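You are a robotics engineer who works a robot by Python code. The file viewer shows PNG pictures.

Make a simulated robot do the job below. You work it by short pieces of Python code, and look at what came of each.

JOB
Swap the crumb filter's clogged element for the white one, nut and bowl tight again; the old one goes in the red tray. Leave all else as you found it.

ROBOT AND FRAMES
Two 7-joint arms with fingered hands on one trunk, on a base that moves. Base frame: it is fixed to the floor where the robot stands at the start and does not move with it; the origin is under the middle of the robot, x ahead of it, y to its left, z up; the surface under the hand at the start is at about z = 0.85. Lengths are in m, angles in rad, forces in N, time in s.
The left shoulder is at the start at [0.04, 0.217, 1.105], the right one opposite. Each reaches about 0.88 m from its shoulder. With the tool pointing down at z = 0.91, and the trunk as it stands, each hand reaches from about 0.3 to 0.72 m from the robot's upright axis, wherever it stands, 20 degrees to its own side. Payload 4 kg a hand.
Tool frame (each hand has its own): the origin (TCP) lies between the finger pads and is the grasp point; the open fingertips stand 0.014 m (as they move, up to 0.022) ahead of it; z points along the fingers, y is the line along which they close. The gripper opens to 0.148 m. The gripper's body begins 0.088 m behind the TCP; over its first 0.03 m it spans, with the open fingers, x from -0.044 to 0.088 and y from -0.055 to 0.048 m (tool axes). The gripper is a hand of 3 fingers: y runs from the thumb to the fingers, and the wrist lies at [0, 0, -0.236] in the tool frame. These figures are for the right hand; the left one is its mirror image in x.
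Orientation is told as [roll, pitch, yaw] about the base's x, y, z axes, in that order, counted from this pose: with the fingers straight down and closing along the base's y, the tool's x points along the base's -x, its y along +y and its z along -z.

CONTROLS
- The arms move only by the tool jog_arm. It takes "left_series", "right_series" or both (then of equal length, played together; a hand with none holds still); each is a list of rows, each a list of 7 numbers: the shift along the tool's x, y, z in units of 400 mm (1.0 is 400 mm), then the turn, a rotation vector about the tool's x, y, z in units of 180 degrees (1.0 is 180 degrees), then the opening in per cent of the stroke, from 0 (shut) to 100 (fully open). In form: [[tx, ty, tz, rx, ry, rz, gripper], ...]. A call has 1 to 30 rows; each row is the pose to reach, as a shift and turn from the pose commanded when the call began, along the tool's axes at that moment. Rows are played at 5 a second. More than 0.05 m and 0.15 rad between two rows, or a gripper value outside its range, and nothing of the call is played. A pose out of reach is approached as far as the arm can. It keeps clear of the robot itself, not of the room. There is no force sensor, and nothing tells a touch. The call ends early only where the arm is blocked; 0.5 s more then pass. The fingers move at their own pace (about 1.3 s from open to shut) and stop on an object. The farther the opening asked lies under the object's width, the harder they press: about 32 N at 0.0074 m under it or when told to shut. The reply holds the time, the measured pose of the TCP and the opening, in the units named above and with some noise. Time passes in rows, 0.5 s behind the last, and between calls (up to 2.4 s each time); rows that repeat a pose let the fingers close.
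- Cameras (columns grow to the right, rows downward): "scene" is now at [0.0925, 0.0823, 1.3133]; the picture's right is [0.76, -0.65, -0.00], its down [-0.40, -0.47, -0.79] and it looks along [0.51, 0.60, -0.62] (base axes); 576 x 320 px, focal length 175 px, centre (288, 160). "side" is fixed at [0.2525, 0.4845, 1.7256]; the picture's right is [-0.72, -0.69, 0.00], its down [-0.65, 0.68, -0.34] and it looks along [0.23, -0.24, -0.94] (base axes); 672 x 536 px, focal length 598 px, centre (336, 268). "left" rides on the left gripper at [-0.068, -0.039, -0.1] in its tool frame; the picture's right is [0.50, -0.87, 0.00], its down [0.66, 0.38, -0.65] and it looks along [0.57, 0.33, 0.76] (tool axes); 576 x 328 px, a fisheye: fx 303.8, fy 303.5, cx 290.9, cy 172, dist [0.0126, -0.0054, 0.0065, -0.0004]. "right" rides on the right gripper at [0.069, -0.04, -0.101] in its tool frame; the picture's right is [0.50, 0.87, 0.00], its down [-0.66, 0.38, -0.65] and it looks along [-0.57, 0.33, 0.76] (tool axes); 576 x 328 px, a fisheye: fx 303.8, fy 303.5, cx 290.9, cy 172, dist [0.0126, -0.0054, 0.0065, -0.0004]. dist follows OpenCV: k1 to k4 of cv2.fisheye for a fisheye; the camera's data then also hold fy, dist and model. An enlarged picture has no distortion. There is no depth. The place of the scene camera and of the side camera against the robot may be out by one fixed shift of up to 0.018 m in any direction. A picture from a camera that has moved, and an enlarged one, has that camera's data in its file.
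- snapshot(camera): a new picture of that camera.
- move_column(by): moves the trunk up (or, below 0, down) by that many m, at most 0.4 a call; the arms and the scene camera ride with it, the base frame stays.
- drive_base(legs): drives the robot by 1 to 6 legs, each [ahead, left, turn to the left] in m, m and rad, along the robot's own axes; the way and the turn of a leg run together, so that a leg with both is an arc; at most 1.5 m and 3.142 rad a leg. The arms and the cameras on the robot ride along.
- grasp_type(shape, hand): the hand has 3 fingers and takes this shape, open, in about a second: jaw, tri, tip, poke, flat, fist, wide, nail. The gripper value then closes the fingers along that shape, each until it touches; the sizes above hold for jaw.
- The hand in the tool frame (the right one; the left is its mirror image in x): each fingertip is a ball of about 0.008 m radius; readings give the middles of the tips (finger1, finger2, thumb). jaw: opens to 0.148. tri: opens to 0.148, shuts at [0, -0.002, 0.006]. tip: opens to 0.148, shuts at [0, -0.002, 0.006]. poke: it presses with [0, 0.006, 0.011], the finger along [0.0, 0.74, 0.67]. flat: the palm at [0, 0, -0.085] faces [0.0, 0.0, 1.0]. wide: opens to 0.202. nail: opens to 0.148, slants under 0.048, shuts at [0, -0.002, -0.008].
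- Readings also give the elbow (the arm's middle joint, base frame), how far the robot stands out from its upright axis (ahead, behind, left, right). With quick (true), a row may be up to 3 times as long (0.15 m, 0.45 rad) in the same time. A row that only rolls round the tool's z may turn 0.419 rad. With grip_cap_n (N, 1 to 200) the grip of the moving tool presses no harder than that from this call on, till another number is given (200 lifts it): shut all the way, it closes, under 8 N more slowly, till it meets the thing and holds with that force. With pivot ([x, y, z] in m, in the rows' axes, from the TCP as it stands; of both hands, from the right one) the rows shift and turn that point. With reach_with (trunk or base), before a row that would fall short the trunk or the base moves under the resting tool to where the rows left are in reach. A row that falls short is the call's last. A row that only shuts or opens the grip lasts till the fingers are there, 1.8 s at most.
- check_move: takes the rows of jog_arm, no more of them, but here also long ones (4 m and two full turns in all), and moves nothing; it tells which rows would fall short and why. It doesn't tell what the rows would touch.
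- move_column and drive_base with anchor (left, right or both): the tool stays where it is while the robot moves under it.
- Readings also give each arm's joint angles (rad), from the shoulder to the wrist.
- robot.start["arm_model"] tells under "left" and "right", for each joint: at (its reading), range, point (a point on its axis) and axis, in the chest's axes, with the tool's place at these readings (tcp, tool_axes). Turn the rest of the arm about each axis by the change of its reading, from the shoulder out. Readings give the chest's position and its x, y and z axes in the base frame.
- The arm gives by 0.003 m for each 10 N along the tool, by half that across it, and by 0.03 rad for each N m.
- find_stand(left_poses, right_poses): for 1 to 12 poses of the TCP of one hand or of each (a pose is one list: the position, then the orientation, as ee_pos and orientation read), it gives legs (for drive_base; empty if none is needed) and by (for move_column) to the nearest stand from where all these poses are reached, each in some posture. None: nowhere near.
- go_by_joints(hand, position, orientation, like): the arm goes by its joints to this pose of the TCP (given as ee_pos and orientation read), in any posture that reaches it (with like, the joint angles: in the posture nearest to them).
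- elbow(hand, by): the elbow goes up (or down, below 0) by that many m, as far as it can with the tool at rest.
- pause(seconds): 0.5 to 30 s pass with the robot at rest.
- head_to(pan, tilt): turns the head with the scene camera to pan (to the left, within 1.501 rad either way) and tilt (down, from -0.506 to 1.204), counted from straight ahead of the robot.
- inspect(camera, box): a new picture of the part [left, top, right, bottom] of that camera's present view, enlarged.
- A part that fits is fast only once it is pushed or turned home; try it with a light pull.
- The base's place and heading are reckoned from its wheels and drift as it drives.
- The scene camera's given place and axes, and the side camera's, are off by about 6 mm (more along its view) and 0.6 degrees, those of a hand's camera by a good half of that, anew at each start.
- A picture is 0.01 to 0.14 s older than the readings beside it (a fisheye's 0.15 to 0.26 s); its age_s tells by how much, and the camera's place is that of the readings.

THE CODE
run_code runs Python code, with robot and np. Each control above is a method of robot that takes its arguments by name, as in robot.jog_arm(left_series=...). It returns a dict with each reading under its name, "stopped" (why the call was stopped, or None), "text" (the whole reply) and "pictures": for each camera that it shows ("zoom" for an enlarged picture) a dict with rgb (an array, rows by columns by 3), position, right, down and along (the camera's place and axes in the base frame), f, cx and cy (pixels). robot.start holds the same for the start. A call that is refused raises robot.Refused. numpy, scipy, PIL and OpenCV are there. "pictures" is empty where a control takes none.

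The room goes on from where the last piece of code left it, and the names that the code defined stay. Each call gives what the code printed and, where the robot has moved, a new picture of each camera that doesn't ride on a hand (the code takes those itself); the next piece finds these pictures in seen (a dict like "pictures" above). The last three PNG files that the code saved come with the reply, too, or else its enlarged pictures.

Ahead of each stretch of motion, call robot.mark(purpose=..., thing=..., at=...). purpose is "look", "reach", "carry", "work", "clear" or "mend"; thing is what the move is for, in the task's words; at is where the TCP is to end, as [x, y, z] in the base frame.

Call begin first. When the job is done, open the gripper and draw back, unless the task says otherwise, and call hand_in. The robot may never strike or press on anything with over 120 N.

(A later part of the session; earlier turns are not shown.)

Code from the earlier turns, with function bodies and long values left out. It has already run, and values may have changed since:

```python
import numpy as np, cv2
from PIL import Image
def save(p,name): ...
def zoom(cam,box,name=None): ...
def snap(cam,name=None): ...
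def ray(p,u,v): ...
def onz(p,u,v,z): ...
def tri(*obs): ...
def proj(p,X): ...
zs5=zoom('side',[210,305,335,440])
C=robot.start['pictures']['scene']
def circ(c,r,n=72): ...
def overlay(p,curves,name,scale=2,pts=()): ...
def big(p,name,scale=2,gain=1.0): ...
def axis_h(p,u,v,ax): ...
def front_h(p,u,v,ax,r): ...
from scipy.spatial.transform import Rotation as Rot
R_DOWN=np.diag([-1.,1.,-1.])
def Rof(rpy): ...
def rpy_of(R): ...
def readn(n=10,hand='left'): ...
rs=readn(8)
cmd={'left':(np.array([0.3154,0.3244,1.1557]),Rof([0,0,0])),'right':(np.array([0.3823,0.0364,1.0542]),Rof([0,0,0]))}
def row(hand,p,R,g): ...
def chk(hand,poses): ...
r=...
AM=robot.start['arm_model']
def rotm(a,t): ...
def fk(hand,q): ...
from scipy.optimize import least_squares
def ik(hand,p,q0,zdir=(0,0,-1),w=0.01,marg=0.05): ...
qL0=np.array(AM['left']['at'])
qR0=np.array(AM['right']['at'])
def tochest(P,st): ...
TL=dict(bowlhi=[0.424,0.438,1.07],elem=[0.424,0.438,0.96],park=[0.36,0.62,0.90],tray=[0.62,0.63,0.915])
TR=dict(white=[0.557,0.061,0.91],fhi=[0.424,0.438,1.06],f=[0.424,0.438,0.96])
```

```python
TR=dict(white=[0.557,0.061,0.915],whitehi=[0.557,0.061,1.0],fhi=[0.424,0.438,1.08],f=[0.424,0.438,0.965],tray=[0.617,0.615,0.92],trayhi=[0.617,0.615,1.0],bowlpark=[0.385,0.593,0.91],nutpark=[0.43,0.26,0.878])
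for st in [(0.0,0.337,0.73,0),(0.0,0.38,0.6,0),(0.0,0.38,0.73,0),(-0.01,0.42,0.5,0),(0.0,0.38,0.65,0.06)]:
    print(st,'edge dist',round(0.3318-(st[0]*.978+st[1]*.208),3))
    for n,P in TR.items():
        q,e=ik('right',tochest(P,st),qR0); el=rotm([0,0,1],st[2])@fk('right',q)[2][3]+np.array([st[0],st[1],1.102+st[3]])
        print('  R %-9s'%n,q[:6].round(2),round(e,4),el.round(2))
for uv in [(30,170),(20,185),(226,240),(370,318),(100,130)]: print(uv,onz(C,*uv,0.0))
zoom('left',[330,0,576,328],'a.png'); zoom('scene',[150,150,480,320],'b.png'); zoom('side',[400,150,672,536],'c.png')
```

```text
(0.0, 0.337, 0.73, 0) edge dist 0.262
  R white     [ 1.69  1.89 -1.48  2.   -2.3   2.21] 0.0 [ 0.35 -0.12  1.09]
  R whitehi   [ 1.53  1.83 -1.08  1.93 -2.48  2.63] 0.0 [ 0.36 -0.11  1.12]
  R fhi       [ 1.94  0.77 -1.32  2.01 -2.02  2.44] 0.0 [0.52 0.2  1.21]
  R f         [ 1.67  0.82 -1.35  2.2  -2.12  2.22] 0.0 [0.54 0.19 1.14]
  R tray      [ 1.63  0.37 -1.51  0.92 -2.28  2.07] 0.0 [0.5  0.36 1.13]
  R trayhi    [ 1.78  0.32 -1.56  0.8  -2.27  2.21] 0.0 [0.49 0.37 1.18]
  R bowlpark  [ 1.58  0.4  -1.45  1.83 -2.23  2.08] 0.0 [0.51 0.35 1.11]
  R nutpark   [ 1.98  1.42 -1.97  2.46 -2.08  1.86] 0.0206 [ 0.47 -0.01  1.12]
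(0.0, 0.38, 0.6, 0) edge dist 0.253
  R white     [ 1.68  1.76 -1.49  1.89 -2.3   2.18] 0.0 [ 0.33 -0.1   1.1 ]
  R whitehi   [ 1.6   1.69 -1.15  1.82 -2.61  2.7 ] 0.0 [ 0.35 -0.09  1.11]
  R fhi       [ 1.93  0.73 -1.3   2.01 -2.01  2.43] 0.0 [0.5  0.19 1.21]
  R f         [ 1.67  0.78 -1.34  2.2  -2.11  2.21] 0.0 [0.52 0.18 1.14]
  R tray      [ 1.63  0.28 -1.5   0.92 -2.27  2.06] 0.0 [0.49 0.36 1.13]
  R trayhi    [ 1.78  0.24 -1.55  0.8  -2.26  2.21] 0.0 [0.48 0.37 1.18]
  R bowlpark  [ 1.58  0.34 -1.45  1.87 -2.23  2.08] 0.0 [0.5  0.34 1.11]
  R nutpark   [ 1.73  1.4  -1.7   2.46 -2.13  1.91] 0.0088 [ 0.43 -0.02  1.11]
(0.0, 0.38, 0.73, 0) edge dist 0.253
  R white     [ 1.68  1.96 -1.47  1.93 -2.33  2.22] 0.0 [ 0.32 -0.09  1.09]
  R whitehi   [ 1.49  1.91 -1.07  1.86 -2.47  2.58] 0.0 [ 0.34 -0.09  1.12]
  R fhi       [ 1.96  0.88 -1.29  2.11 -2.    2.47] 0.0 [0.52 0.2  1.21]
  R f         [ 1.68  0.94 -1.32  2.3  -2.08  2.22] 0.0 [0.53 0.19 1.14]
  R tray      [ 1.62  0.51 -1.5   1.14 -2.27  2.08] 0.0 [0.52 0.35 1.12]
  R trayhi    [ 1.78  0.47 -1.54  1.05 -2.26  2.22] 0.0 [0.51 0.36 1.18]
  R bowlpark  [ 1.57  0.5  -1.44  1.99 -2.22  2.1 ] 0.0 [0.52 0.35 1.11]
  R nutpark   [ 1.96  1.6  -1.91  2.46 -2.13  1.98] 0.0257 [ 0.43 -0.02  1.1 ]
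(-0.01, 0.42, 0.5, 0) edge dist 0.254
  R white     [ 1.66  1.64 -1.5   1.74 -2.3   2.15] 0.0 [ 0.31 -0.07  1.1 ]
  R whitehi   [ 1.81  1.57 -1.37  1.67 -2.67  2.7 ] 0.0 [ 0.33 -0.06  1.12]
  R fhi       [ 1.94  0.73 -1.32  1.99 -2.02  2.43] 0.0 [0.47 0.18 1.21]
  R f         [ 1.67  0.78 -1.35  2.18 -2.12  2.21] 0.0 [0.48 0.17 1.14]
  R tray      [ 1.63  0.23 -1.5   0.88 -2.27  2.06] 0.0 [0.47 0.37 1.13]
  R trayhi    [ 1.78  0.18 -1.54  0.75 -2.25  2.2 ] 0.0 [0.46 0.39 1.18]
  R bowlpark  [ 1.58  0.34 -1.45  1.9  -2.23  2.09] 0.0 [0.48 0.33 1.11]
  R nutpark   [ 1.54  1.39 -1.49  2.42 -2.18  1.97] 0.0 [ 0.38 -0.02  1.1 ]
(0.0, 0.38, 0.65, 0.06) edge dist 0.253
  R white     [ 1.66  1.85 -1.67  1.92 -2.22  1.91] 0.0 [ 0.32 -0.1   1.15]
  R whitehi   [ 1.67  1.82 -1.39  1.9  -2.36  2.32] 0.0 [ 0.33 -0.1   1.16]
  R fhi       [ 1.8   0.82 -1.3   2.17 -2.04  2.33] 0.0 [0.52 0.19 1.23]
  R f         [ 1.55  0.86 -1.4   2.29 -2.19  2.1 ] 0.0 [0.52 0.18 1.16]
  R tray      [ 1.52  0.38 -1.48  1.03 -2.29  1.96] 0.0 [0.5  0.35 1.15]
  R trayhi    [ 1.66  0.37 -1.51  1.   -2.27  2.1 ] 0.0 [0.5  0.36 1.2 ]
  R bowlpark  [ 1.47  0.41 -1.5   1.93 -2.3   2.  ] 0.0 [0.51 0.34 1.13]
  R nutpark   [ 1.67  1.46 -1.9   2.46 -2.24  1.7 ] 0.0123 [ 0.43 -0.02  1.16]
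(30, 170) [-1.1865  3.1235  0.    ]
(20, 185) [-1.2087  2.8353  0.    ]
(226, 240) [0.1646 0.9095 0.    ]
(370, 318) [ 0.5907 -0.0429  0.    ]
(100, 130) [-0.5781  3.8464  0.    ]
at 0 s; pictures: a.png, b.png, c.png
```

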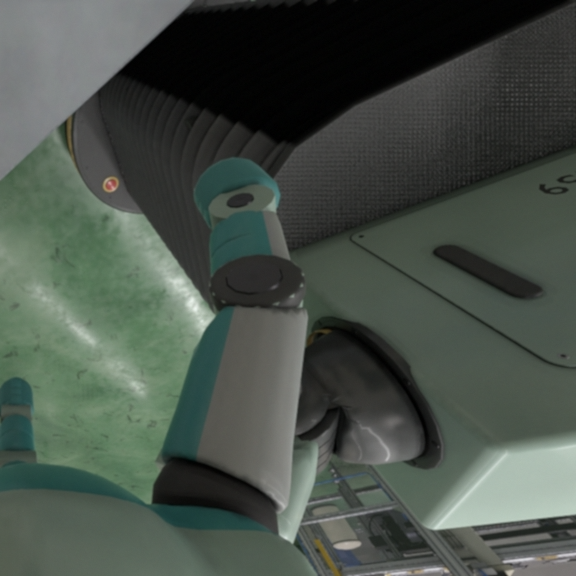

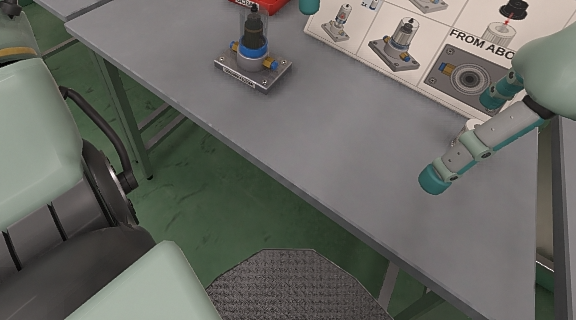

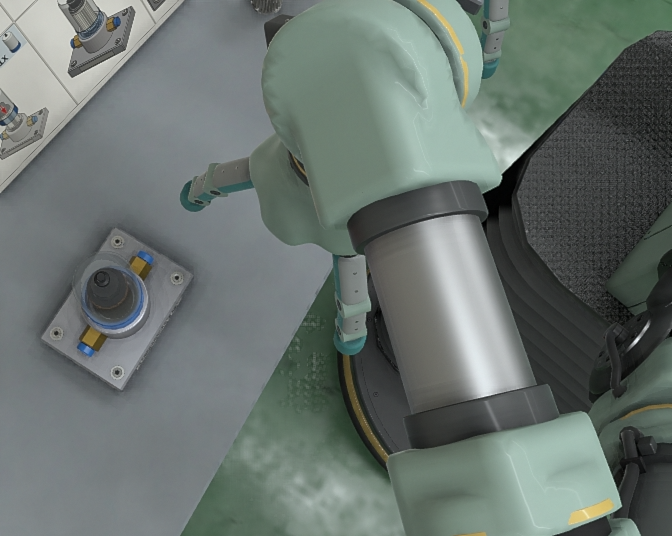

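```python
zA=zoom('scene',[150,150,480,320]); zB=zoom('side',[400,150,672,536]); zL=zoom('left',[330,0,576,328])
for z in (0.7,0.75,0.8,0.85):
    print(z,'scene',[onz(zA,u,v,z)[:2].round(3) for u,v in [(207,288),(262,249),(312,249),(350,272),(390,318)]])
    print(z,'side',[onz(zB,u,v,z)[:2].round(3) for u,v in [(652,32),(590,75),(540,145),(513,195),(520,255),(590,330)]])
    print(z,'left',[onz(zL,u,v,z)[:2].round(3) for u,v in [(290,143),(355,105),(560,12)]])
```

```text
0.7 scene [array([0.141, 0.225]), array([0.245, 0.207]), array([0.312, 0.151]), array([0.334, 0.089]), array([0.33 , 0.017])]
0.7 side [array([ 0.192, -0.35 ]), array([ 0.216, -0.235]), array([ 0.204, -0.105]), array([ 0.188, -0.024]), array([0.134, 0.034]), array([0.016, 0.051])]
0.7 left [array([ 0.043, -0.031]), array([ 0.054, -0.116]), array([ 0.046, -0.334])]
0.75 scene [array([0.137, 0.213]), array([0.233, 0.197]), array([0.294, 0.146]), array([0.314, 0.089]), array([0.311, 0.022])]
0.75 side [array([ 0.195, -0.309]), array([ 0.217, -0.2  ]), array([ 0.207, -0.076]), array([0.191, 0.001]), array([0.14 , 0.056]), array([0.027, 0.072])]
0.75 left [array([ 0.073, -0.003]), array([ 0.083, -0.08 ]), array([ 0.076, -0.278])]
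0.8 scene [array([0.133, 0.202]), array([0.22 , 0.187]), array([0.276, 0.14 ]), array([0.294, 0.088]), array([0.292, 0.028])]
0.8 side [array([ 0.198, -0.269]), array([ 0.219, -0.165]), array([ 0.209, -0.047]), array([0.195, 0.025]), array([0.146, 0.078]), array([0.039, 0.093])]
0.8 left [array([0.104, 0.026]), array([ 0.113, -0.044]), array([ 0.106, -0.222])]
0.85 scene [array([0.129, 0.19 ]), array([0.208, 0.177]), array([0.258, 0.134]), array([0.275, 0.088]), array([0.272, 0.033])]
0.85 side [array([ 0.201, -0.228]), array([ 0.221, -0.13 ]), array([ 0.211, -0.019]), array([0.198, 0.05 ]), array([0.151, 0.1  ]), array([0.051, 0.114])]
0.85 left [array([0.134, 0.054]), array([ 0.142, -0.008]), array([ 0.137, -0.166])]
at 0 s; pictures: 043_zoom.png, 044_zoom.png, 045_zoom.png
```

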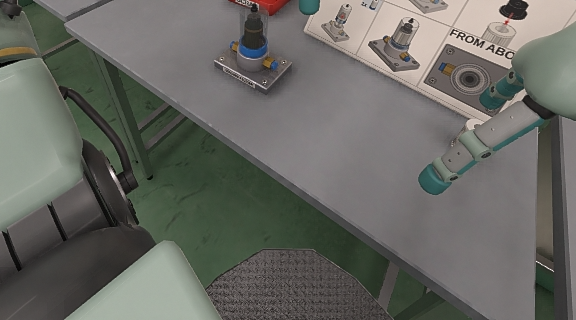

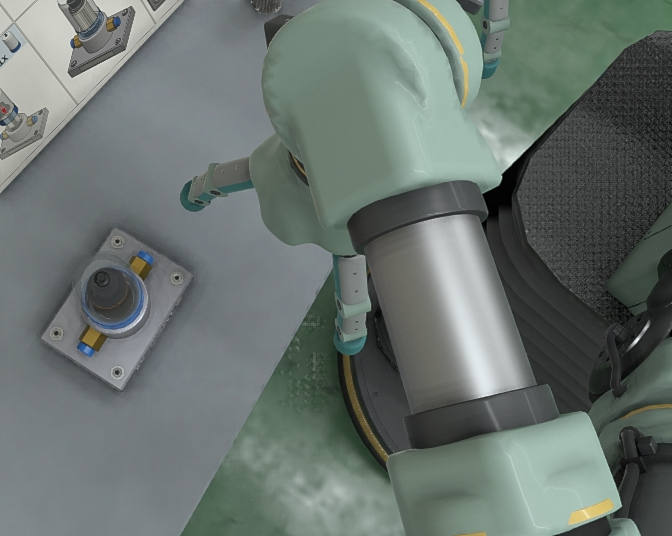

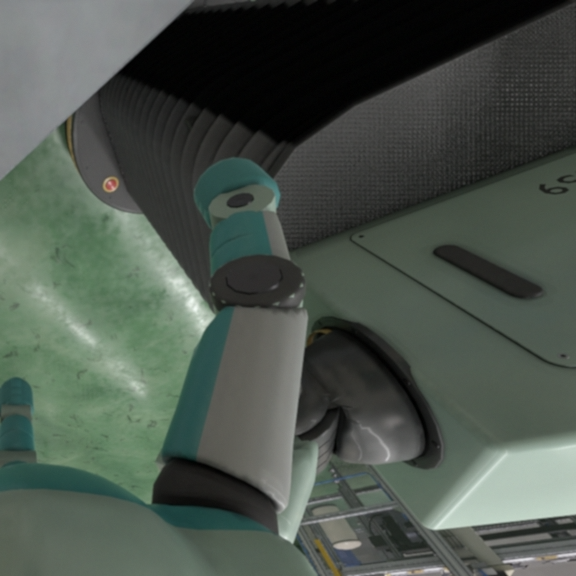

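```python
for uv in [(67,27),(200,130),(330,212),(470,305)]:
    X=onz(zA,*uv,0.855); print(X, X[0]*.978+X[1]*.208)
TR['nutpark']=[0.46,0.285,0.878]
for st in [(-0.042,0.40,0.594,0),(-0.045,0.42,0.62,0)]:
    print(st,'edge dist',round(0.3318-(st[0]*.978+st[1]*.208),3))
    for n,P in TR.items():
        q,e=ik('right',tochest(P,st),qR0); el=rotm([0,0,1],st[2])@fk('right',q)[2][3]+np.array([st[0],st[1],1.102+st[3]])
        print('  R %-9s'%n,q[:6].round(2),round(e,4),el.round(2))
```

```text
[0.1636 0.8638 0.855 ] 0.33963792544894456
[0.2483 0.38   0.855 ] 0.3218495463857618
[0.3113 0.1466 0.855 ] 0.33499669913814895
[ 0.3514 -0.0203  0.855 ] 0.33945790291840555
(-0.042, 0.4, 0.594, 0) edge dist 0.29
  R white     [ 1.66  1.68 -1.49  1.69 -2.32  2.17] 0.0 [ 0.31 -0.07  1.1 ]
  R whitehi   [ 1.71  1.61 -1.26  1.61 -2.74  2.74] 0.0 [ 0.33 -0.06  1.11]
  R fhi       [ 1.96  0.8  -1.38  1.93 -2.07  2.45] 0.0 [0.45 0.18 1.21]
  R f         [ 1.68  0.87 -1.38  2.11 -2.14  2.22] 0.0 [0.47 0.17 1.14]
  R tray      [ 1.64  0.25 -1.51  0.7  -2.28  2.05] 0.0 [0.44 0.39 1.13]
  R trayhi    [ 1.78  0.18 -1.57  0.52 -2.28  2.21] 0.0 [0.43 0.41 1.18]
  R bowlpark  [ 1.58  0.43 -1.45  1.84 -2.23  2.09] 0.0 [0.47 0.33 1.11]
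  R nutpark   [ 1.53  1.35 -1.49  2.23 -2.2   1.97] 0.0 [0.4  0.01 1.1 ]
(-0.045, 0.42, 0.62, 0) edge dist 0.288
  R white     [ 1.66  1.74 -1.49  1.65 -2.34  2.18] 0.0 [ 0.3  -0.05  1.1 ]
  R whitehi   [ 1.57  1.67 -1.12  1.57 -2.74  2.72] 0.0 [ 0.32 -0.04  1.11]
  R fhi       [ 1.98  0.89 -1.38  1.98 -2.07  2.48] 0.0 [0.45 0.18 1.21]
  R f         [ 1.69  0.96 -1.37  2.16 -2.14  2.23] 0.0 [0.46 0.17 1.14]
  R tray      [ 1.63  0.38 -1.51  0.86 -2.28  2.06] 0.0 [0.46 0.38 1.13]
  R trayhi    [ 1.78  0.32 -1.56  0.73 -2.28  2.21] 0.0 [0.45 0.39 1.18]
  R bowlpark  [ 1.58  0.52 -1.44  1.92 -2.23  2.09] 0.0 [0.47 0.33 1.11]
  R nutpark   [ 1.56  1.45 -1.52  2.25 -2.19  1.96] 0.0 [0.38 0.01 1.1 ]
at 0 s; pictures: none, as the robot has not moved
```

```python
robot.mark(purpose='reach',thing="the crumb filter's bowl",at=[0.245,0.671,1.054])
r=robot.drive_base(legs=[[0,0,0.62],[0.2074,0.368,0]]); print(r['text'])
robot.mark(purpose='look',thing='the crumb filter',at=[0.245,0.671,1.054])
r=robot.head_to(pan=-0.58,tilt=0.8); print(r['text'])
last=r
```

```text
time: 5.1
left_ee_pos: [0.0262, 0.8699, 1.1567]
left_orientation: [-0.001, 0.002, 0.617]
left_gripper_width: 0.1476
left_shape: jaw
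left_fingertips: [[-0.0707, 0.0406, 0.0062], [0.0707, 0.0421, 0.0063], [0.0004, -0.0823, 0.0061]]
left_joint angles: [-0.01, 2.367, 0.445, 1.977, -1.293, 1.888, -1.581]
left_elbow: [-0.2566, 0.84, 1.3731]
right_ee_pos: [0.248, 0.6722, 1.0546]
right_orientation: [-0.002, 0.005, 0.617]
right_gripper_width: 0.1479
right_shape: jaw
right_fingertips: [[0.0716, 0.0409, 0.0057], [-0.0709, 0.0411, 0.0063], [0.0, -0.0824, 0.0061]]
right_joint angles: [1.861, 0.127, -1.297, 1.761, -2.047, 2.276, 2.463]
right_elbow: [0.4117, 0.4578, 1.2154]
trunk travel left (down, up): [-0.275, 0.231]
robot x, y, heading: [-0.0414, 0.4216, 0.615]
stands out: [0.465, 0.276, 0.545, 0.294]
chest position: [-0.0398, 0.4254, 1.1051]
chest axes: [[0.8156, 0.5786, -0.0032], [-0.5786, 0.8156, -0.0011], [0.002, 0.0027, 1.0]]
head pan, tilt: [0.869, 0.661]
time: 7.0
left_ee_pos: [0.0261, 0.8705, 1.155]
left_orientation: [-0.001, 0.002, 0.617]
left_gripper_width: 0.1476
left_shape: jaw
left_fingertips: [[-0.0707, 0.0406, 0.0062], [0.0707, 0.0421, 0.0063], [0.0004, -0.0823, 0.0061]]
left_joint angles: [-0.01, 2.367, 0.445, 1.977, -1.295, 1.888, -1.583]
left_elbow: [-0.2507, 0.841, 1.3766]
right_ee_pos: [0.2476, 0.6723, 1.0546]
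right_orientation: [-0.002, 0.005, 0.617]
right_gripper_width: 0.1479
right_shape: jaw
right_fingertips: [[0.0716, 0.0409, 0.0057], [-0.0709, 0.0411, 0.0063], [0.0, -0.0824, 0.0061]]
right_joint angles: [1.861, 0.126, -1.297, 1.761, -2.047, 2.276, 2.463]
right_elbow: [0.4122, 0.4556, 1.2153]
trunk travel left (down, up): [-0.275, 0.231]
robot x, y, heading: [-0.0414, 0.4216, 0.615]
stands out: [0.465, 0.276, 0.546, 0.293]
chest position: [-0.0415, 0.4257, 1.1041]
chest axes: [[0.8156, 0.5786, -0.0035], [-0.5786, 0.8156, -0.0015], [0.002, 0.0032, 1.0]]
head pan, tilt: [-0.579, 0.801]
at 7 s; pictures: scene, side
```

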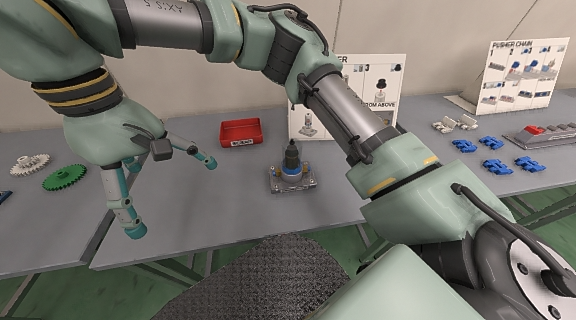

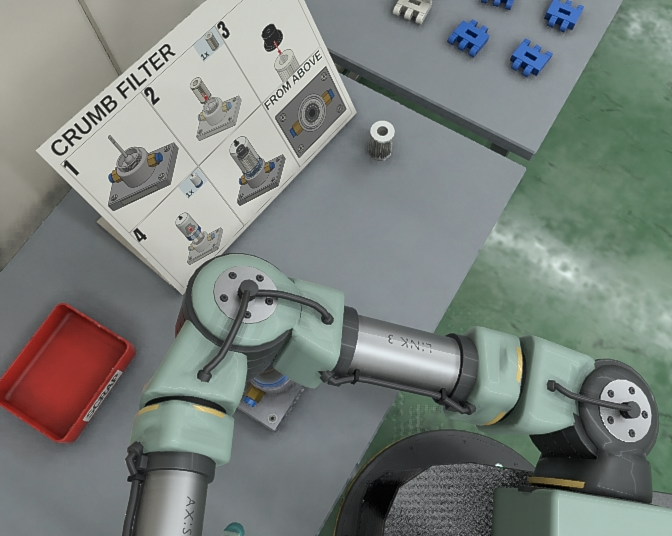

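```python
zc4=zoom('scene',[262,132,322,198]); 
print({k:v for k,v in zc4.items() if k!='rgb'})
prof=[(0.0045,1.013),(0.028,0.995),(0.0127,0.986),(0.0183,0.968),(0.0293,0.928),(0.0333,0.906)]
overlay(zc4,[circ([0.424,0.438,z],r) for r,z in prof],'a.png',2.5)
pr=snap('right'); big(pr,'b.png',2)
print(proj(pr,[0.424,0.438,1.0]))
```

```text
{'position': array([0.0737, 0.442 , 1.2993]), 'right': array([ 0.0382, -0.9993,  0.0031]), 'down': array([-0.7187, -0.0297, -0.6946]), 'along': array([ 0.6942,  0.0243, -0.7193]), 'f': 847.5, 'cx': 268.6, 'cy': 135.8, 'age_s': 0.097}
[[-67.2191 -33.184 ]]
at 7 s; pictures: a.png, b.png
```

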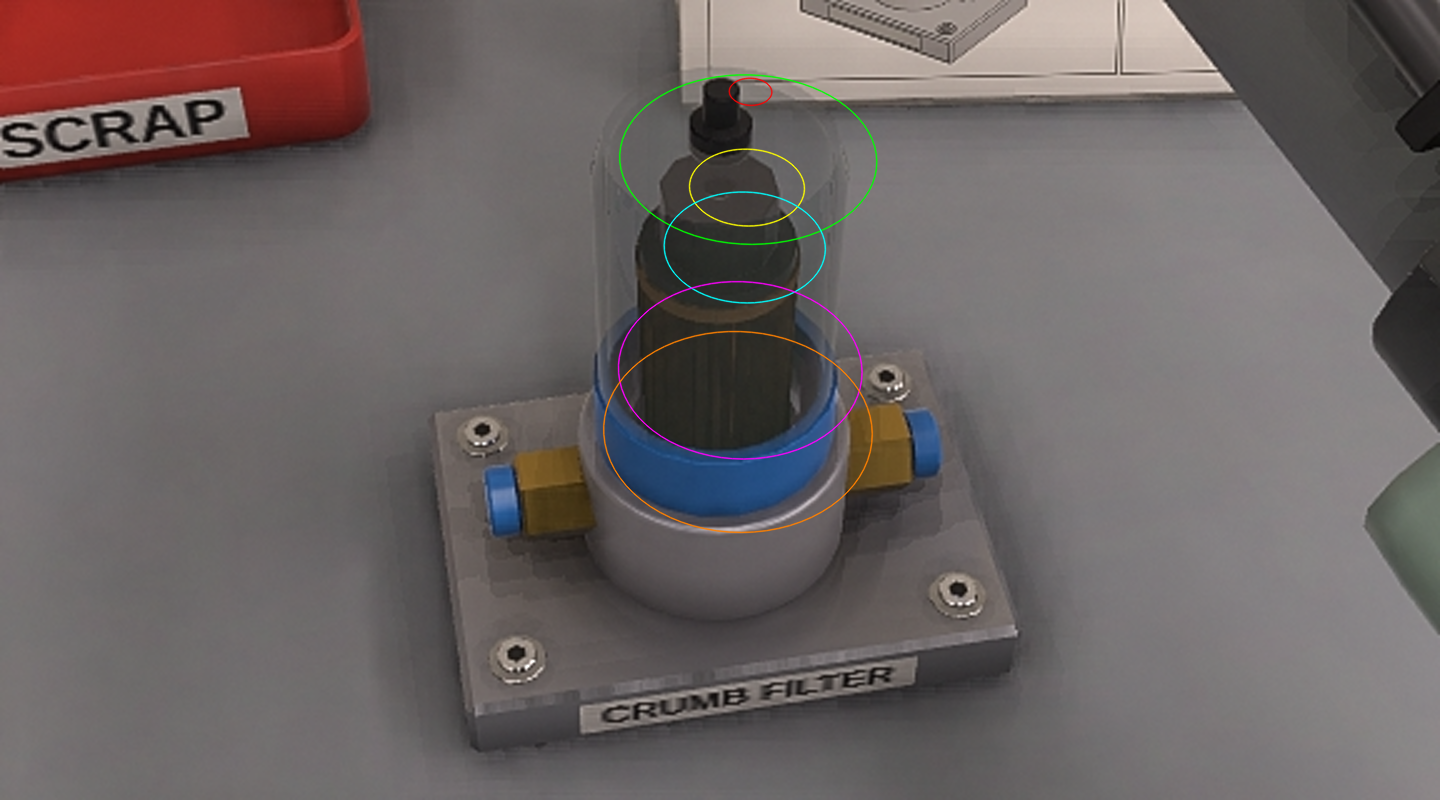

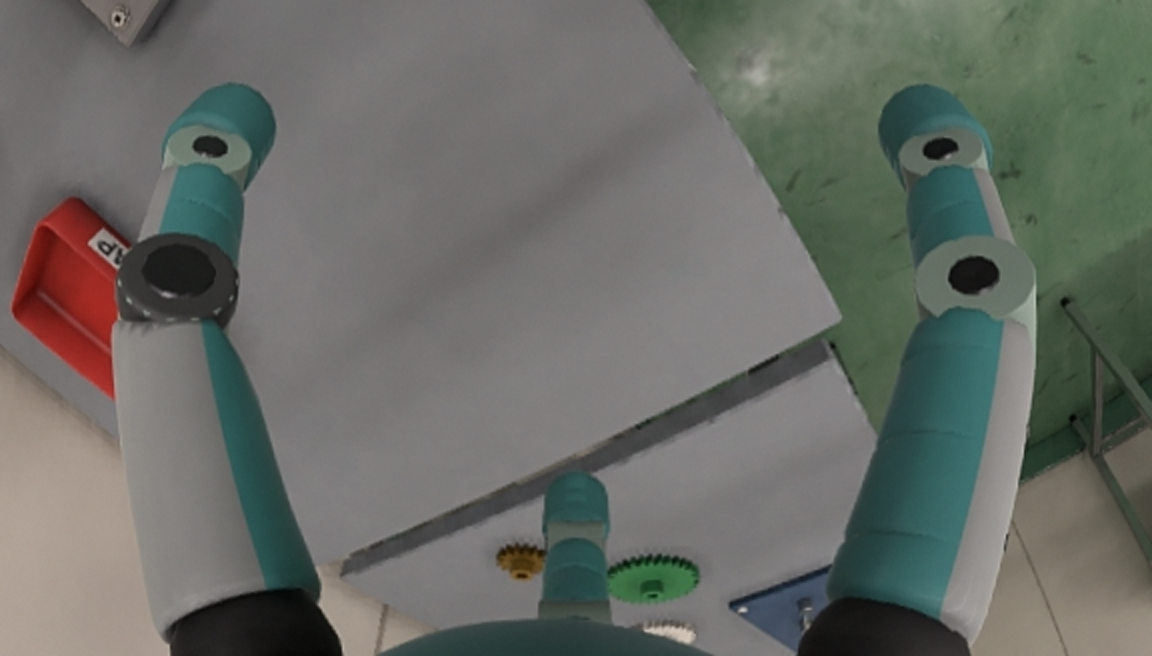

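```python
def yaw_for_q7(P,q7,q0,rd):
    Rc=np.array(rd['chest axes']).T; pc=np.array(rd['chest position'])
    q,e=ik('right',Rc.T@(np.array(P)-pc),np.array(q0)); q[6]=q7
    R=Rc@fk('right',q)[1]; return rpy_of(R)[2],q
print(yaw_for_q7([0.424,0.4445,0.97],2.8,last['right_joint angles'],last))
print(yaw_for_q7([0.424,0.4445,1.06],2.8,last['right_joint angles'],last))
class St: pass
H=St(); H.p=np.array([0.2478,0.6722,1.0546]); H.yaw=0.617; H.R=Rof([-0.002,0.005,0.617]); H.g=100.
LOG=[]
def mkrows(seq):
    rows=[]; prev=np.zeros(3)
    for p,yaw,g in seq:
        rv=Rot.from_matrix(H.R.T@Rof([0,0,yaw])).as_rotvec()
        want=-(yaw-H.yaw)
        if abs(want)>2.5:
            n=np.linalg.norm(rv); 
            if abs(rv[2]-want)>1: 
                k=np.round((want-rv[2])/(2*np.pi)); 
                rv=np.array([0,0,rv[2]+2*np.pi*k]) if n<1e-6 else rv/n*(n+2*np.pi*k*np.sign(rv[2]))
        rows.append([float(x) for x in list(H.R.T@(np.array(p)-H.p)/0.4)+list(rv/np.pi)+[g]])
    return rows
def tipc(r):
    T=np.array(r['right_fingertips']); A=np.c_[2*T[:,:2],np.ones(3)]; s=np.linalg.solve(A,(T[:,:2]**2).sum(1))
    return s[:2],np.sqrt(s[2]+s[0]**2+s[1]**2),T[:,2].mean()
def show(r):
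    c,rad,z=tipc(r)
    print('t',r['time'],'stop',r['stopped'],'| pos',np.array(r['right_ee_pos']),'d',((np.array(r['right_ee_pos'])-H.p)*1000).round(1),'| ori',r['right_orientation'],'dyaw',round((r['right_orientation'][2]-H.yaw+np.pi)%(2*np.pi)-np.pi,3),'| w',r['right_gripper_width'],'tipc',(c*1000).round(1),round(rad*1000,1),round(z*1000,1),'| q',r['right_joint angles'])
def play(seq,**kw):
    global last
    for i in range(0,len(seq),30):
        part=seq[i:i+30]
        r=robot.jog_arm(right_series=mkrows(part),**kw); last=r
        p,yaw,g=part[-1]; H.p=np.array(p,float); H.yaw=yaw; H.R=Rof([0,0,yaw]); H.g=g
        LOG.append((H.p.copy(),yaw,g,{k:v for k,v in r.items() if k!='pictures'})); show(r)
        if r['stopped']: print(r['text']); break
    return r
def path(wps,vmax=0.04,wmax=0.14,start=None,ramp=2.0,smooth=1):
    # wps: [(p,yaw,g)] ; eased, corner-rounded rows
    pts=[start or (H.p,H.yaw,H.g)]+list(wps)
    A=np.array([list(p)+[y,g] for p,y,g in pts],float)
    d=np.maximum(np.maximum(np.linalg.norm(np.diff(A[:,:3],axis=0),axis=1)/vmax,np.abs(np.diff(A[:,3]))/wmax),1e-3)
    s=np.r_[0,np.cumsum(d)]; L=s[-1]
    n=int(np.ceil(L+ramp)); t=np.arange(1,n+1)-0.5
    v=np.minimum(1,np.minimum(t,n-t)/max(ramp,1e-6)); ss=np.cumsum(v)/v.sum()*L
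    out=np.array([[np.interp(x,s,A[:,k]) for k in range(5)] for x in ss])
    return [(o[:3],float(o[3]),float(o[4])) for o in out]
def check(seq):
    return robot.check_move(right_series=mkrows(seq[:30]))['text']
```

```text
(np.float64(-0.19000050532696558), array([ 1.6991,  0.9467, -1.3755,  2.1347, -2.1385,  2.2338,  2.8   ]))
(np.float64(-0.3491032733513437), array([ 1.9229,  0.8966, -1.3778,  2.0002, -2.086 ,  2.4285,  2.8   ]))
at 7 s; pictures: none, as the robot has not moved
```

```python
AX=np.array([0.424,0.4445])
seq=path([([*AX,1.06],-0.2,62)])
print(len(seq),check(seq))
robot.mark(purpose='reach',thing="the filter's bowl",at=[0.424,0.4445,0.97])
r=play(seq)
PICS={}
def hz(name,box,file=None,scale=1):
    p=zoom('right',box); p['rd']={k:v for k,v in last.items() if k!='pictures'}; PICS[name]=p
    if file: big(p,file,scale,1.15)
    return p
pr=snap('right'); PICS['above']=pr; pr['rd']=last
overlay(pr,[circ([*AX,z],r_) for r_,z in prof],'a.png',2)
```

```text
10 every row is in reach
right fingertips at the last pose, as now bent (base frame): [[0.362, 0.498, 1.055], [0.501, 0.47, 1.055], [0.407, 0.363, 1.055]]
t 10.4 stop None | pos [0.4224 0.4436 1.0607] d [-1.6 -0.9  0.7] | ori [0.005, -0.004, -0.201] dyaw -0.001 | w 0.0915 tipc [0.2 0.1] 53.5 6.1 | q [1.906, 0.901, -1.335, 2.026, -2.1, 2.452, 2.665]
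at 10 s; pictures: scene, side, a.png
```

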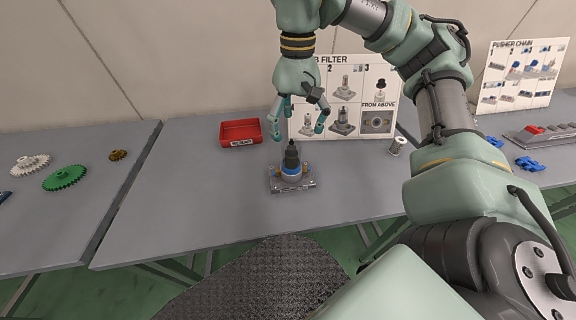

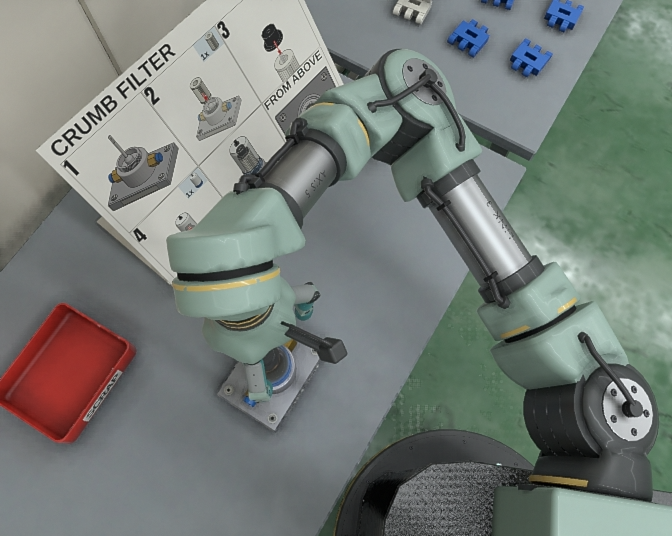

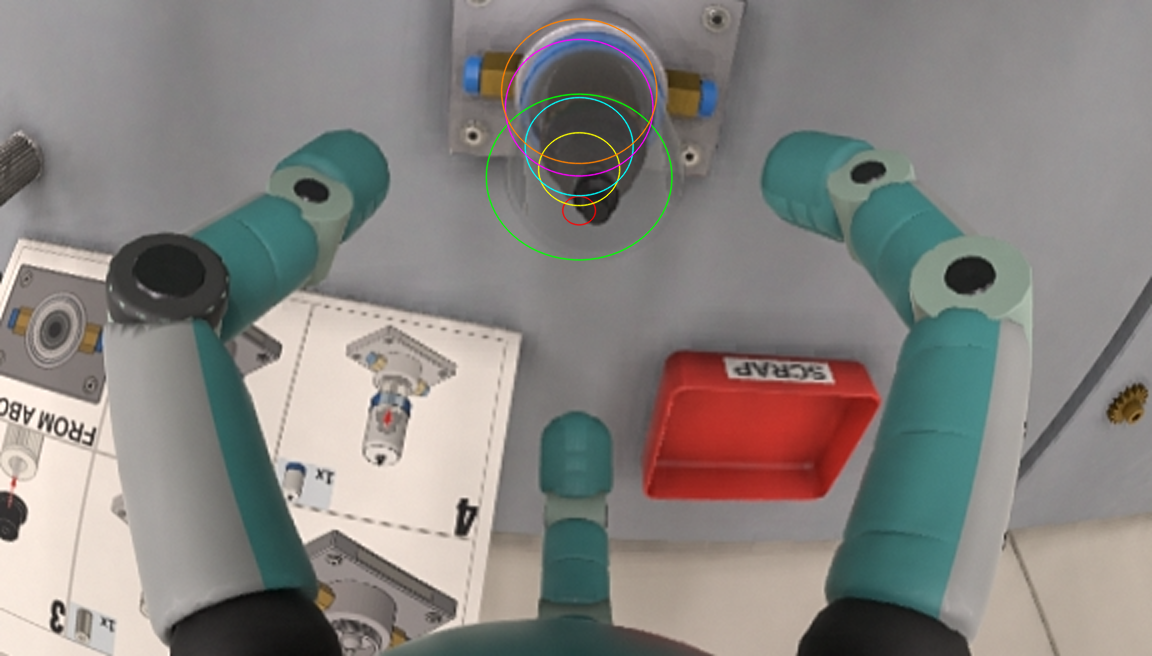

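```python
z1=hz('above_z',[215,0,385,140],'a.png',1.6)
print({k:v for k,v in z1.items() if k not in('rgb','rd')}, z1['rgb'].shape)
zc5=zoom('scene',[250,95,335,190]); big(zc5,'b.png',2.5)
T=np.array(last['right_ee_pos'])+np.array(last['right_fingertips'])@Rof(last['right_orientation']).T
overlay(zc5,[circ([*AX,z],r_) for r_,z in prof[:1]],'b.png',2.5,pts=list(T)+[np.array(last['right_ee_pos'])])
```

```text
{'position': array([0.3476, 0.4194, 1.1614]), 'right': array([-0.3155,  0.9489,  0.0049]), 'down': array([0.7159, 0.2347, 0.6576]), 'along': array([ 0.6228,  0.211 , -0.7534]), 'f': 892.9, 'cx': 255.1, 'cy': 628.5, 'age_s': 0.247} (576, 576, 3)
at 10 s; pictures: a.png, b.png
```

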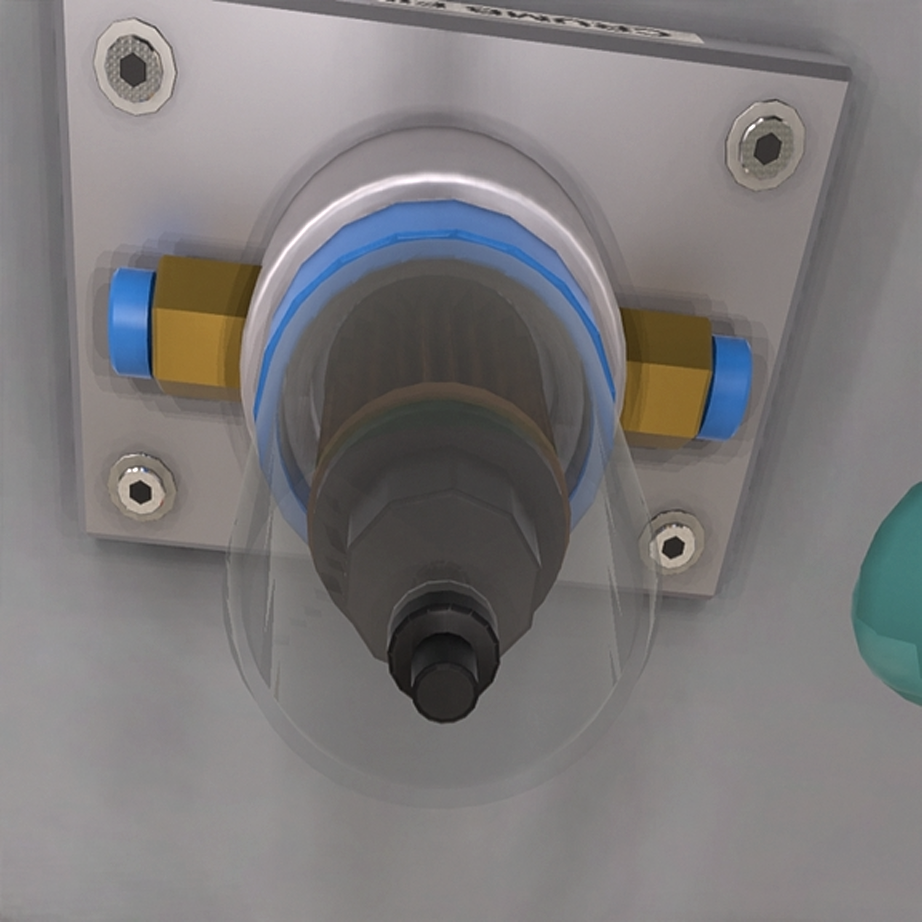

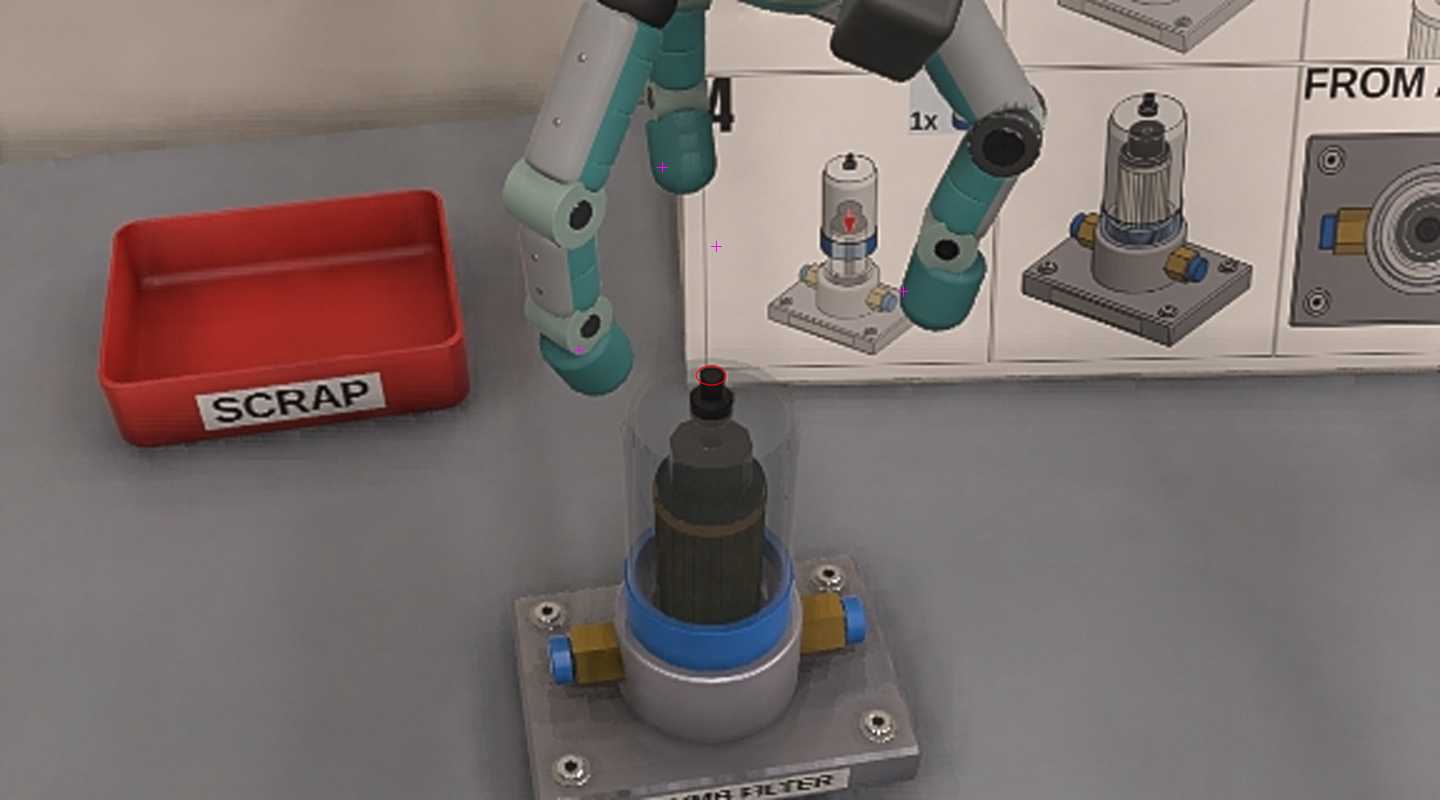

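```python
scr=np.array([(133,70),(767,149),(673,547),(140,491)])/1.6-0.2
kn=np.array((444,693))/1.6-0.2
for z in (0.868,0.872,0.876,0.88):
    P=np.array([onz(z1,*s,z) for s in scr]); c=P.mean(0)
    print(z,c,[round(np.linalg.norm(P[i]-P[(i+1)%4]),4) for i in range(4)],axis_h(z1,*kn,c[:2]))
# scene: screws and knob
scs=np.array([(958,589),(517,653),(481,429),(886,375)])/2.5-0.3
for z in (0.872,0.876,0.88):
    P=np.array([onz(zc4,*s,z) for s in scs]); c=P.mean(0)
    print('scene',z,c,[round(np.linalg.norm(P[i]-P[(i+1)%4]),4) for i in range(4)],axis_h(zc4,721/2.5,88/2.5,c[:2]))
sds=np.array([(506,179),(336,450),(162,338),(336,76)])
for z in (0.872,0.876,0.88):
    P=np.array([onz(zs5,*s,z) for s in sds]); c=P.mean(0)
    print('side',z,c,[round(np.linalg.norm(P[i]-P[(i+1)%4]),4) for i in range(4)],axis_h(zs5,288,176,c[:2]))
```

```text
0.868 [0.425  0.4512 0.868 ] [np.float64(0.1126), np.float64(0.0743), np.float64(0.1127), np.float64(0.0741)] (np.float64(1.0092), -0.0008)
0.872 [0.424  0.4508 0.872 ] [np.float64(0.1111), np.float64(0.0733), np.float64(0.1111), np.float64(0.0731)] (np.float64(1.0113), -0.0008)
0.876 [0.4229 0.4503 0.876 ] [np.float64(0.1095), np.float64(0.0723), np.float64(0.1096), np.float64(0.072)] (np.float64(1.0134), -0.0008)
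0.88 [0.4219 0.4499 0.88  ] [np.float64(0.108), np.float64(0.0713), np.float64(0.1081), np.float64(0.071)] (np.float64(1.0154), -0.0007)
scene 0.872 [0.4265 0.4438 0.872 ] [np.float64(0.1119), np.float64(0.0746), np.float64(0.1124), np.float64(0.0749)] (np.float64(1.0115), 0.0002)
scene 0.876 [0.4232 0.4438 0.876 ] [np.float64(0.1108), np.float64(0.0739), np.float64(0.1113), np.float64(0.0742)] (np.float64(1.0141), 0.0002)
scene 0.88 [0.4199 0.4438 0.88  ] [np.float64(0.1098), np.float64(0.0732), np.float64(0.1103), np.float64(0.0735)] (np.float64(1.0168), 0.0002)
side 0.872 [0.4216 0.4392 0.872 ] [np.float64(0.1125), np.float64(0.0743), np.float64(0.1123), np.float64(0.0741)] (np.float64(1.0147), 0.0003)
side 0.876 [0.4208 0.4394 0.876 ] [np.float64(0.112), np.float64(0.0739), np.float64(0.1117), np.float64(0.0737)] (np.float64(1.018), 0.0003)
side 0.88 [0.42   0.4397 0.88  ] [np.float64(0.1115), np.float64(0.0736), np.float64(0.1112), np.float64(0.0734)] (np.float64(1.0213), 0.0003)
at 10 s; pictures: none, as the robot has not moved
```

```python
def sync(r=None,rot=True,gain=1.0):
    r=r or last
    H.p=H.p+gain*(np.array(r['right_ee_pos'])-H.p)
    if rot:
        o=np.array(r['right_orientation']); H.R=Rof([o[0],o[1],H.yaw])
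sync()
AX=np.array([0.4238,0.4505])
seq=path([([*AX,1.03],-0.23,58),([*AX,0.965],-0.27,50)],vmax=0.025)
print(len(seq),check(seq))
r=play(seq)
z2=hz('at_bowl',[170,0,410,260],'a.png',1.6)
zc6=zoom('scene',[250,110,335,195]); big(zc6,'b.png',2.2)
print({k:v for k,v in z2.items() if k not in('rgb','rd')})
```

```text
6 every row is in reach
right fingertips at the last pose, as now bent (base frame): [[0.387, 0.489, 0.959], [0.476, 0.464, 0.959], [0.41, 0.398, 0.959]]
t 12.1 stop None | pos [0.424  0.4507 0.9633] d [ 0.2  0.2 -1.7] | ori [-0.005, 0.002, -0.269] dyaw 0.001 | w 0.0733 tipc [-0.7  0.6] 45.4 6.1 | q [1.642, 0.929, -1.311, 2.14, -2.187, 2.283, 2.871]
{'position': array([0.35  , 0.4311, 1.0658]), 'right': array([-0.2518,  0.9677, -0.0036]), 'down': array([0.7359, 0.1939, 0.6488]), 'along': array([ 0.6286,  0.1607, -0.761 ]), 'f': 582.6, 'cx': 290.1, 'cy': 392.3, 'age_s': 0.244}
at 12 s; pictures: scene, side, a.png, b.png
```

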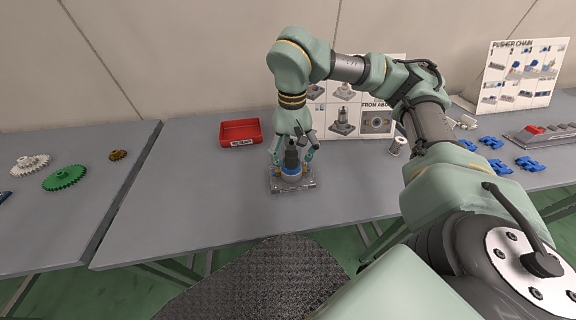

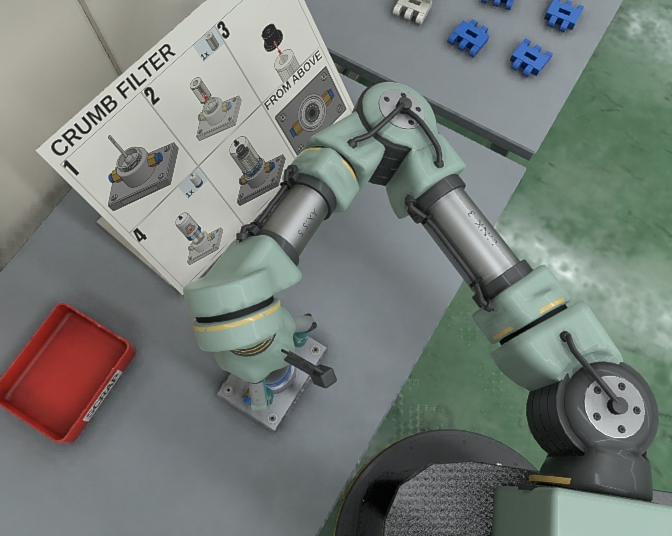

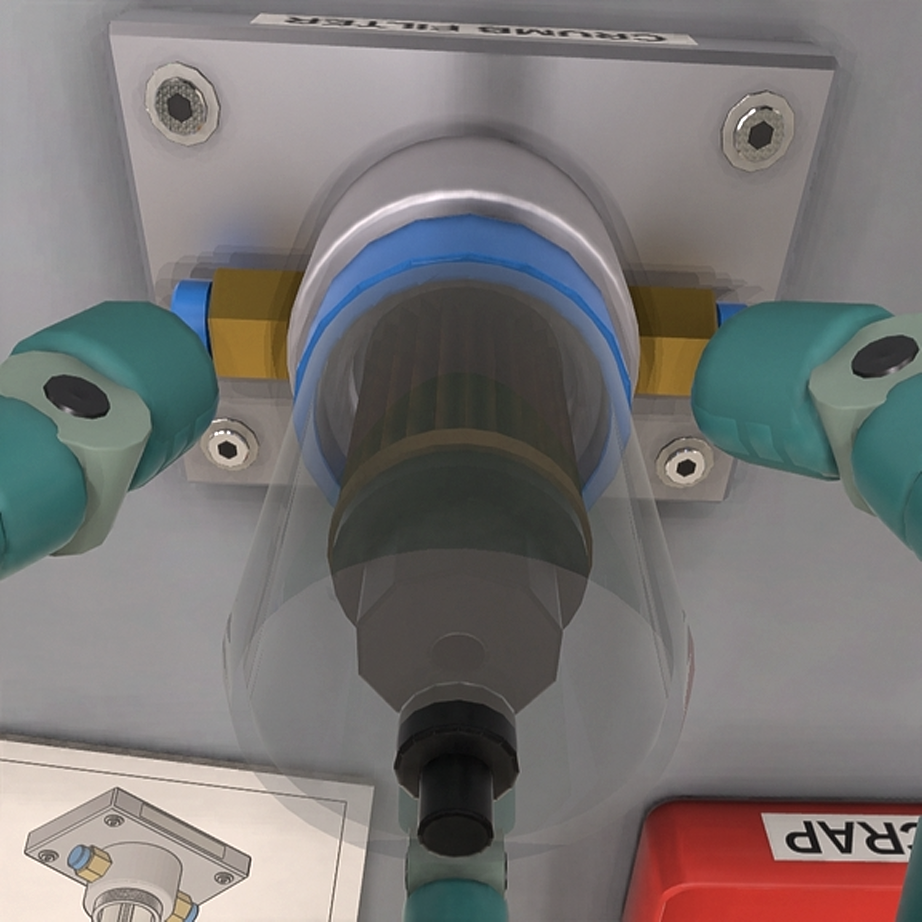

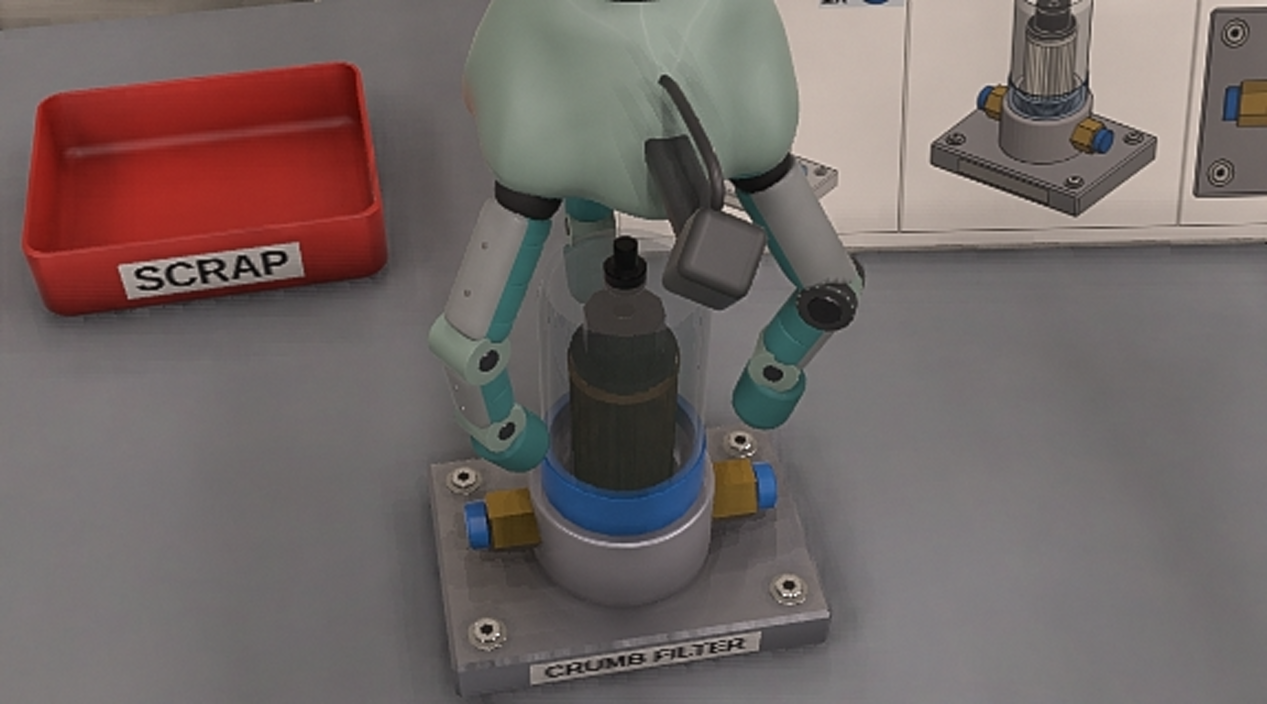

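```python
scr2=np.array([(179,107),(761,135),(685,467),(227,450)])/1.6-0.2
kn2=np.array((456,833))/1.6-0.2
P=np.array([tri((z1,*a),(z2,*b))[0] for a,b in zip(scr,scr2)]); print(P,P.mean(0))
print(tri((z1,*kn),(z2,*kn2)))
for z in (0.868,0.872,0.876):
    P=np.array([onz(z2,*s,z) for s in scr2]); c=P.mean(0)
    print(z,c,[round(np.linalg.norm(P[i]-P[(i+1)%4]),4) for i in range(4)],axis_h(z2,*kn2,c[:2]),axis_h(z2,459/1.6,651/1.6,c[:2]))
```

```text
[[0.4    0.3891 0.8738]
 [0.3782 0.4988 0.8634]
 [0.4508 0.5139 0.8655]
 [0.4719 0.4041 0.8708]] [0.4252 0.4515 0.8684]
(array([0.4272, 0.4506, 1.0056]), [0.0006, 0.0006])
0.868 [0.426 0.45  0.868] [np.float64(0.111), np.float64(0.0731), np.float64(0.1106), np.float64(0.0733)] (np.float64(1.0065), -0.0002) (np.float64(0.9785), -0.0001)
0.872 [0.4245 0.4496 0.872 ] [np.float64(0.1087), np.float64(0.0716), np.float64(0.1084), np.float64(0.0719)] (np.float64(1.0077), -0.0002) (np.float64(0.9802), -0.0001)
0.876 [0.4229 0.4492 0.876 ] [np.float64(0.1065), np.float64(0.0701), np.float64(0.1062), np.float64(0.0704)] (np.float64(1.0089), -0.0002) (np.float64(0.982), -0.0001)
at 12 s; pictures: none, as the robot has not moved
```

```python
H.R=Rof([-0.002,0.001,H.yaw])
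AX=np.array([0.4252,0.4503])
robot.mark(purpose='work',thing="unscrew the filter's bowl",at=[0.425,0.450,0.965])
r=play([([*AX,0.965],-0.27,42),([*AX,0.965],-0.27,30)])
print(r['right_fingertips'])
z3=hz('grip_bowl',[170,0,410,260],'a.png',1.6)
```

```text
t 13.3 stop None | pos [0.4259 0.4513 0.9632] d [ 0.7  1.  -1.8] | ori [0.001, 0.004, -0.265] dyaw 0.005 | w 0.0528 tipc [1.3 1.6] 33.8 5.2 | q [1.637, 0.934, -1.311, 2.143, -2.189, 2.278, 2.869]
[[0.0311, 0.0174, 0.0041], [-0.029, 0.0166, 0.0053], [0.0, -0.0322, 0.0061]]
at 13 s; pictures: scene, side, a.png
```

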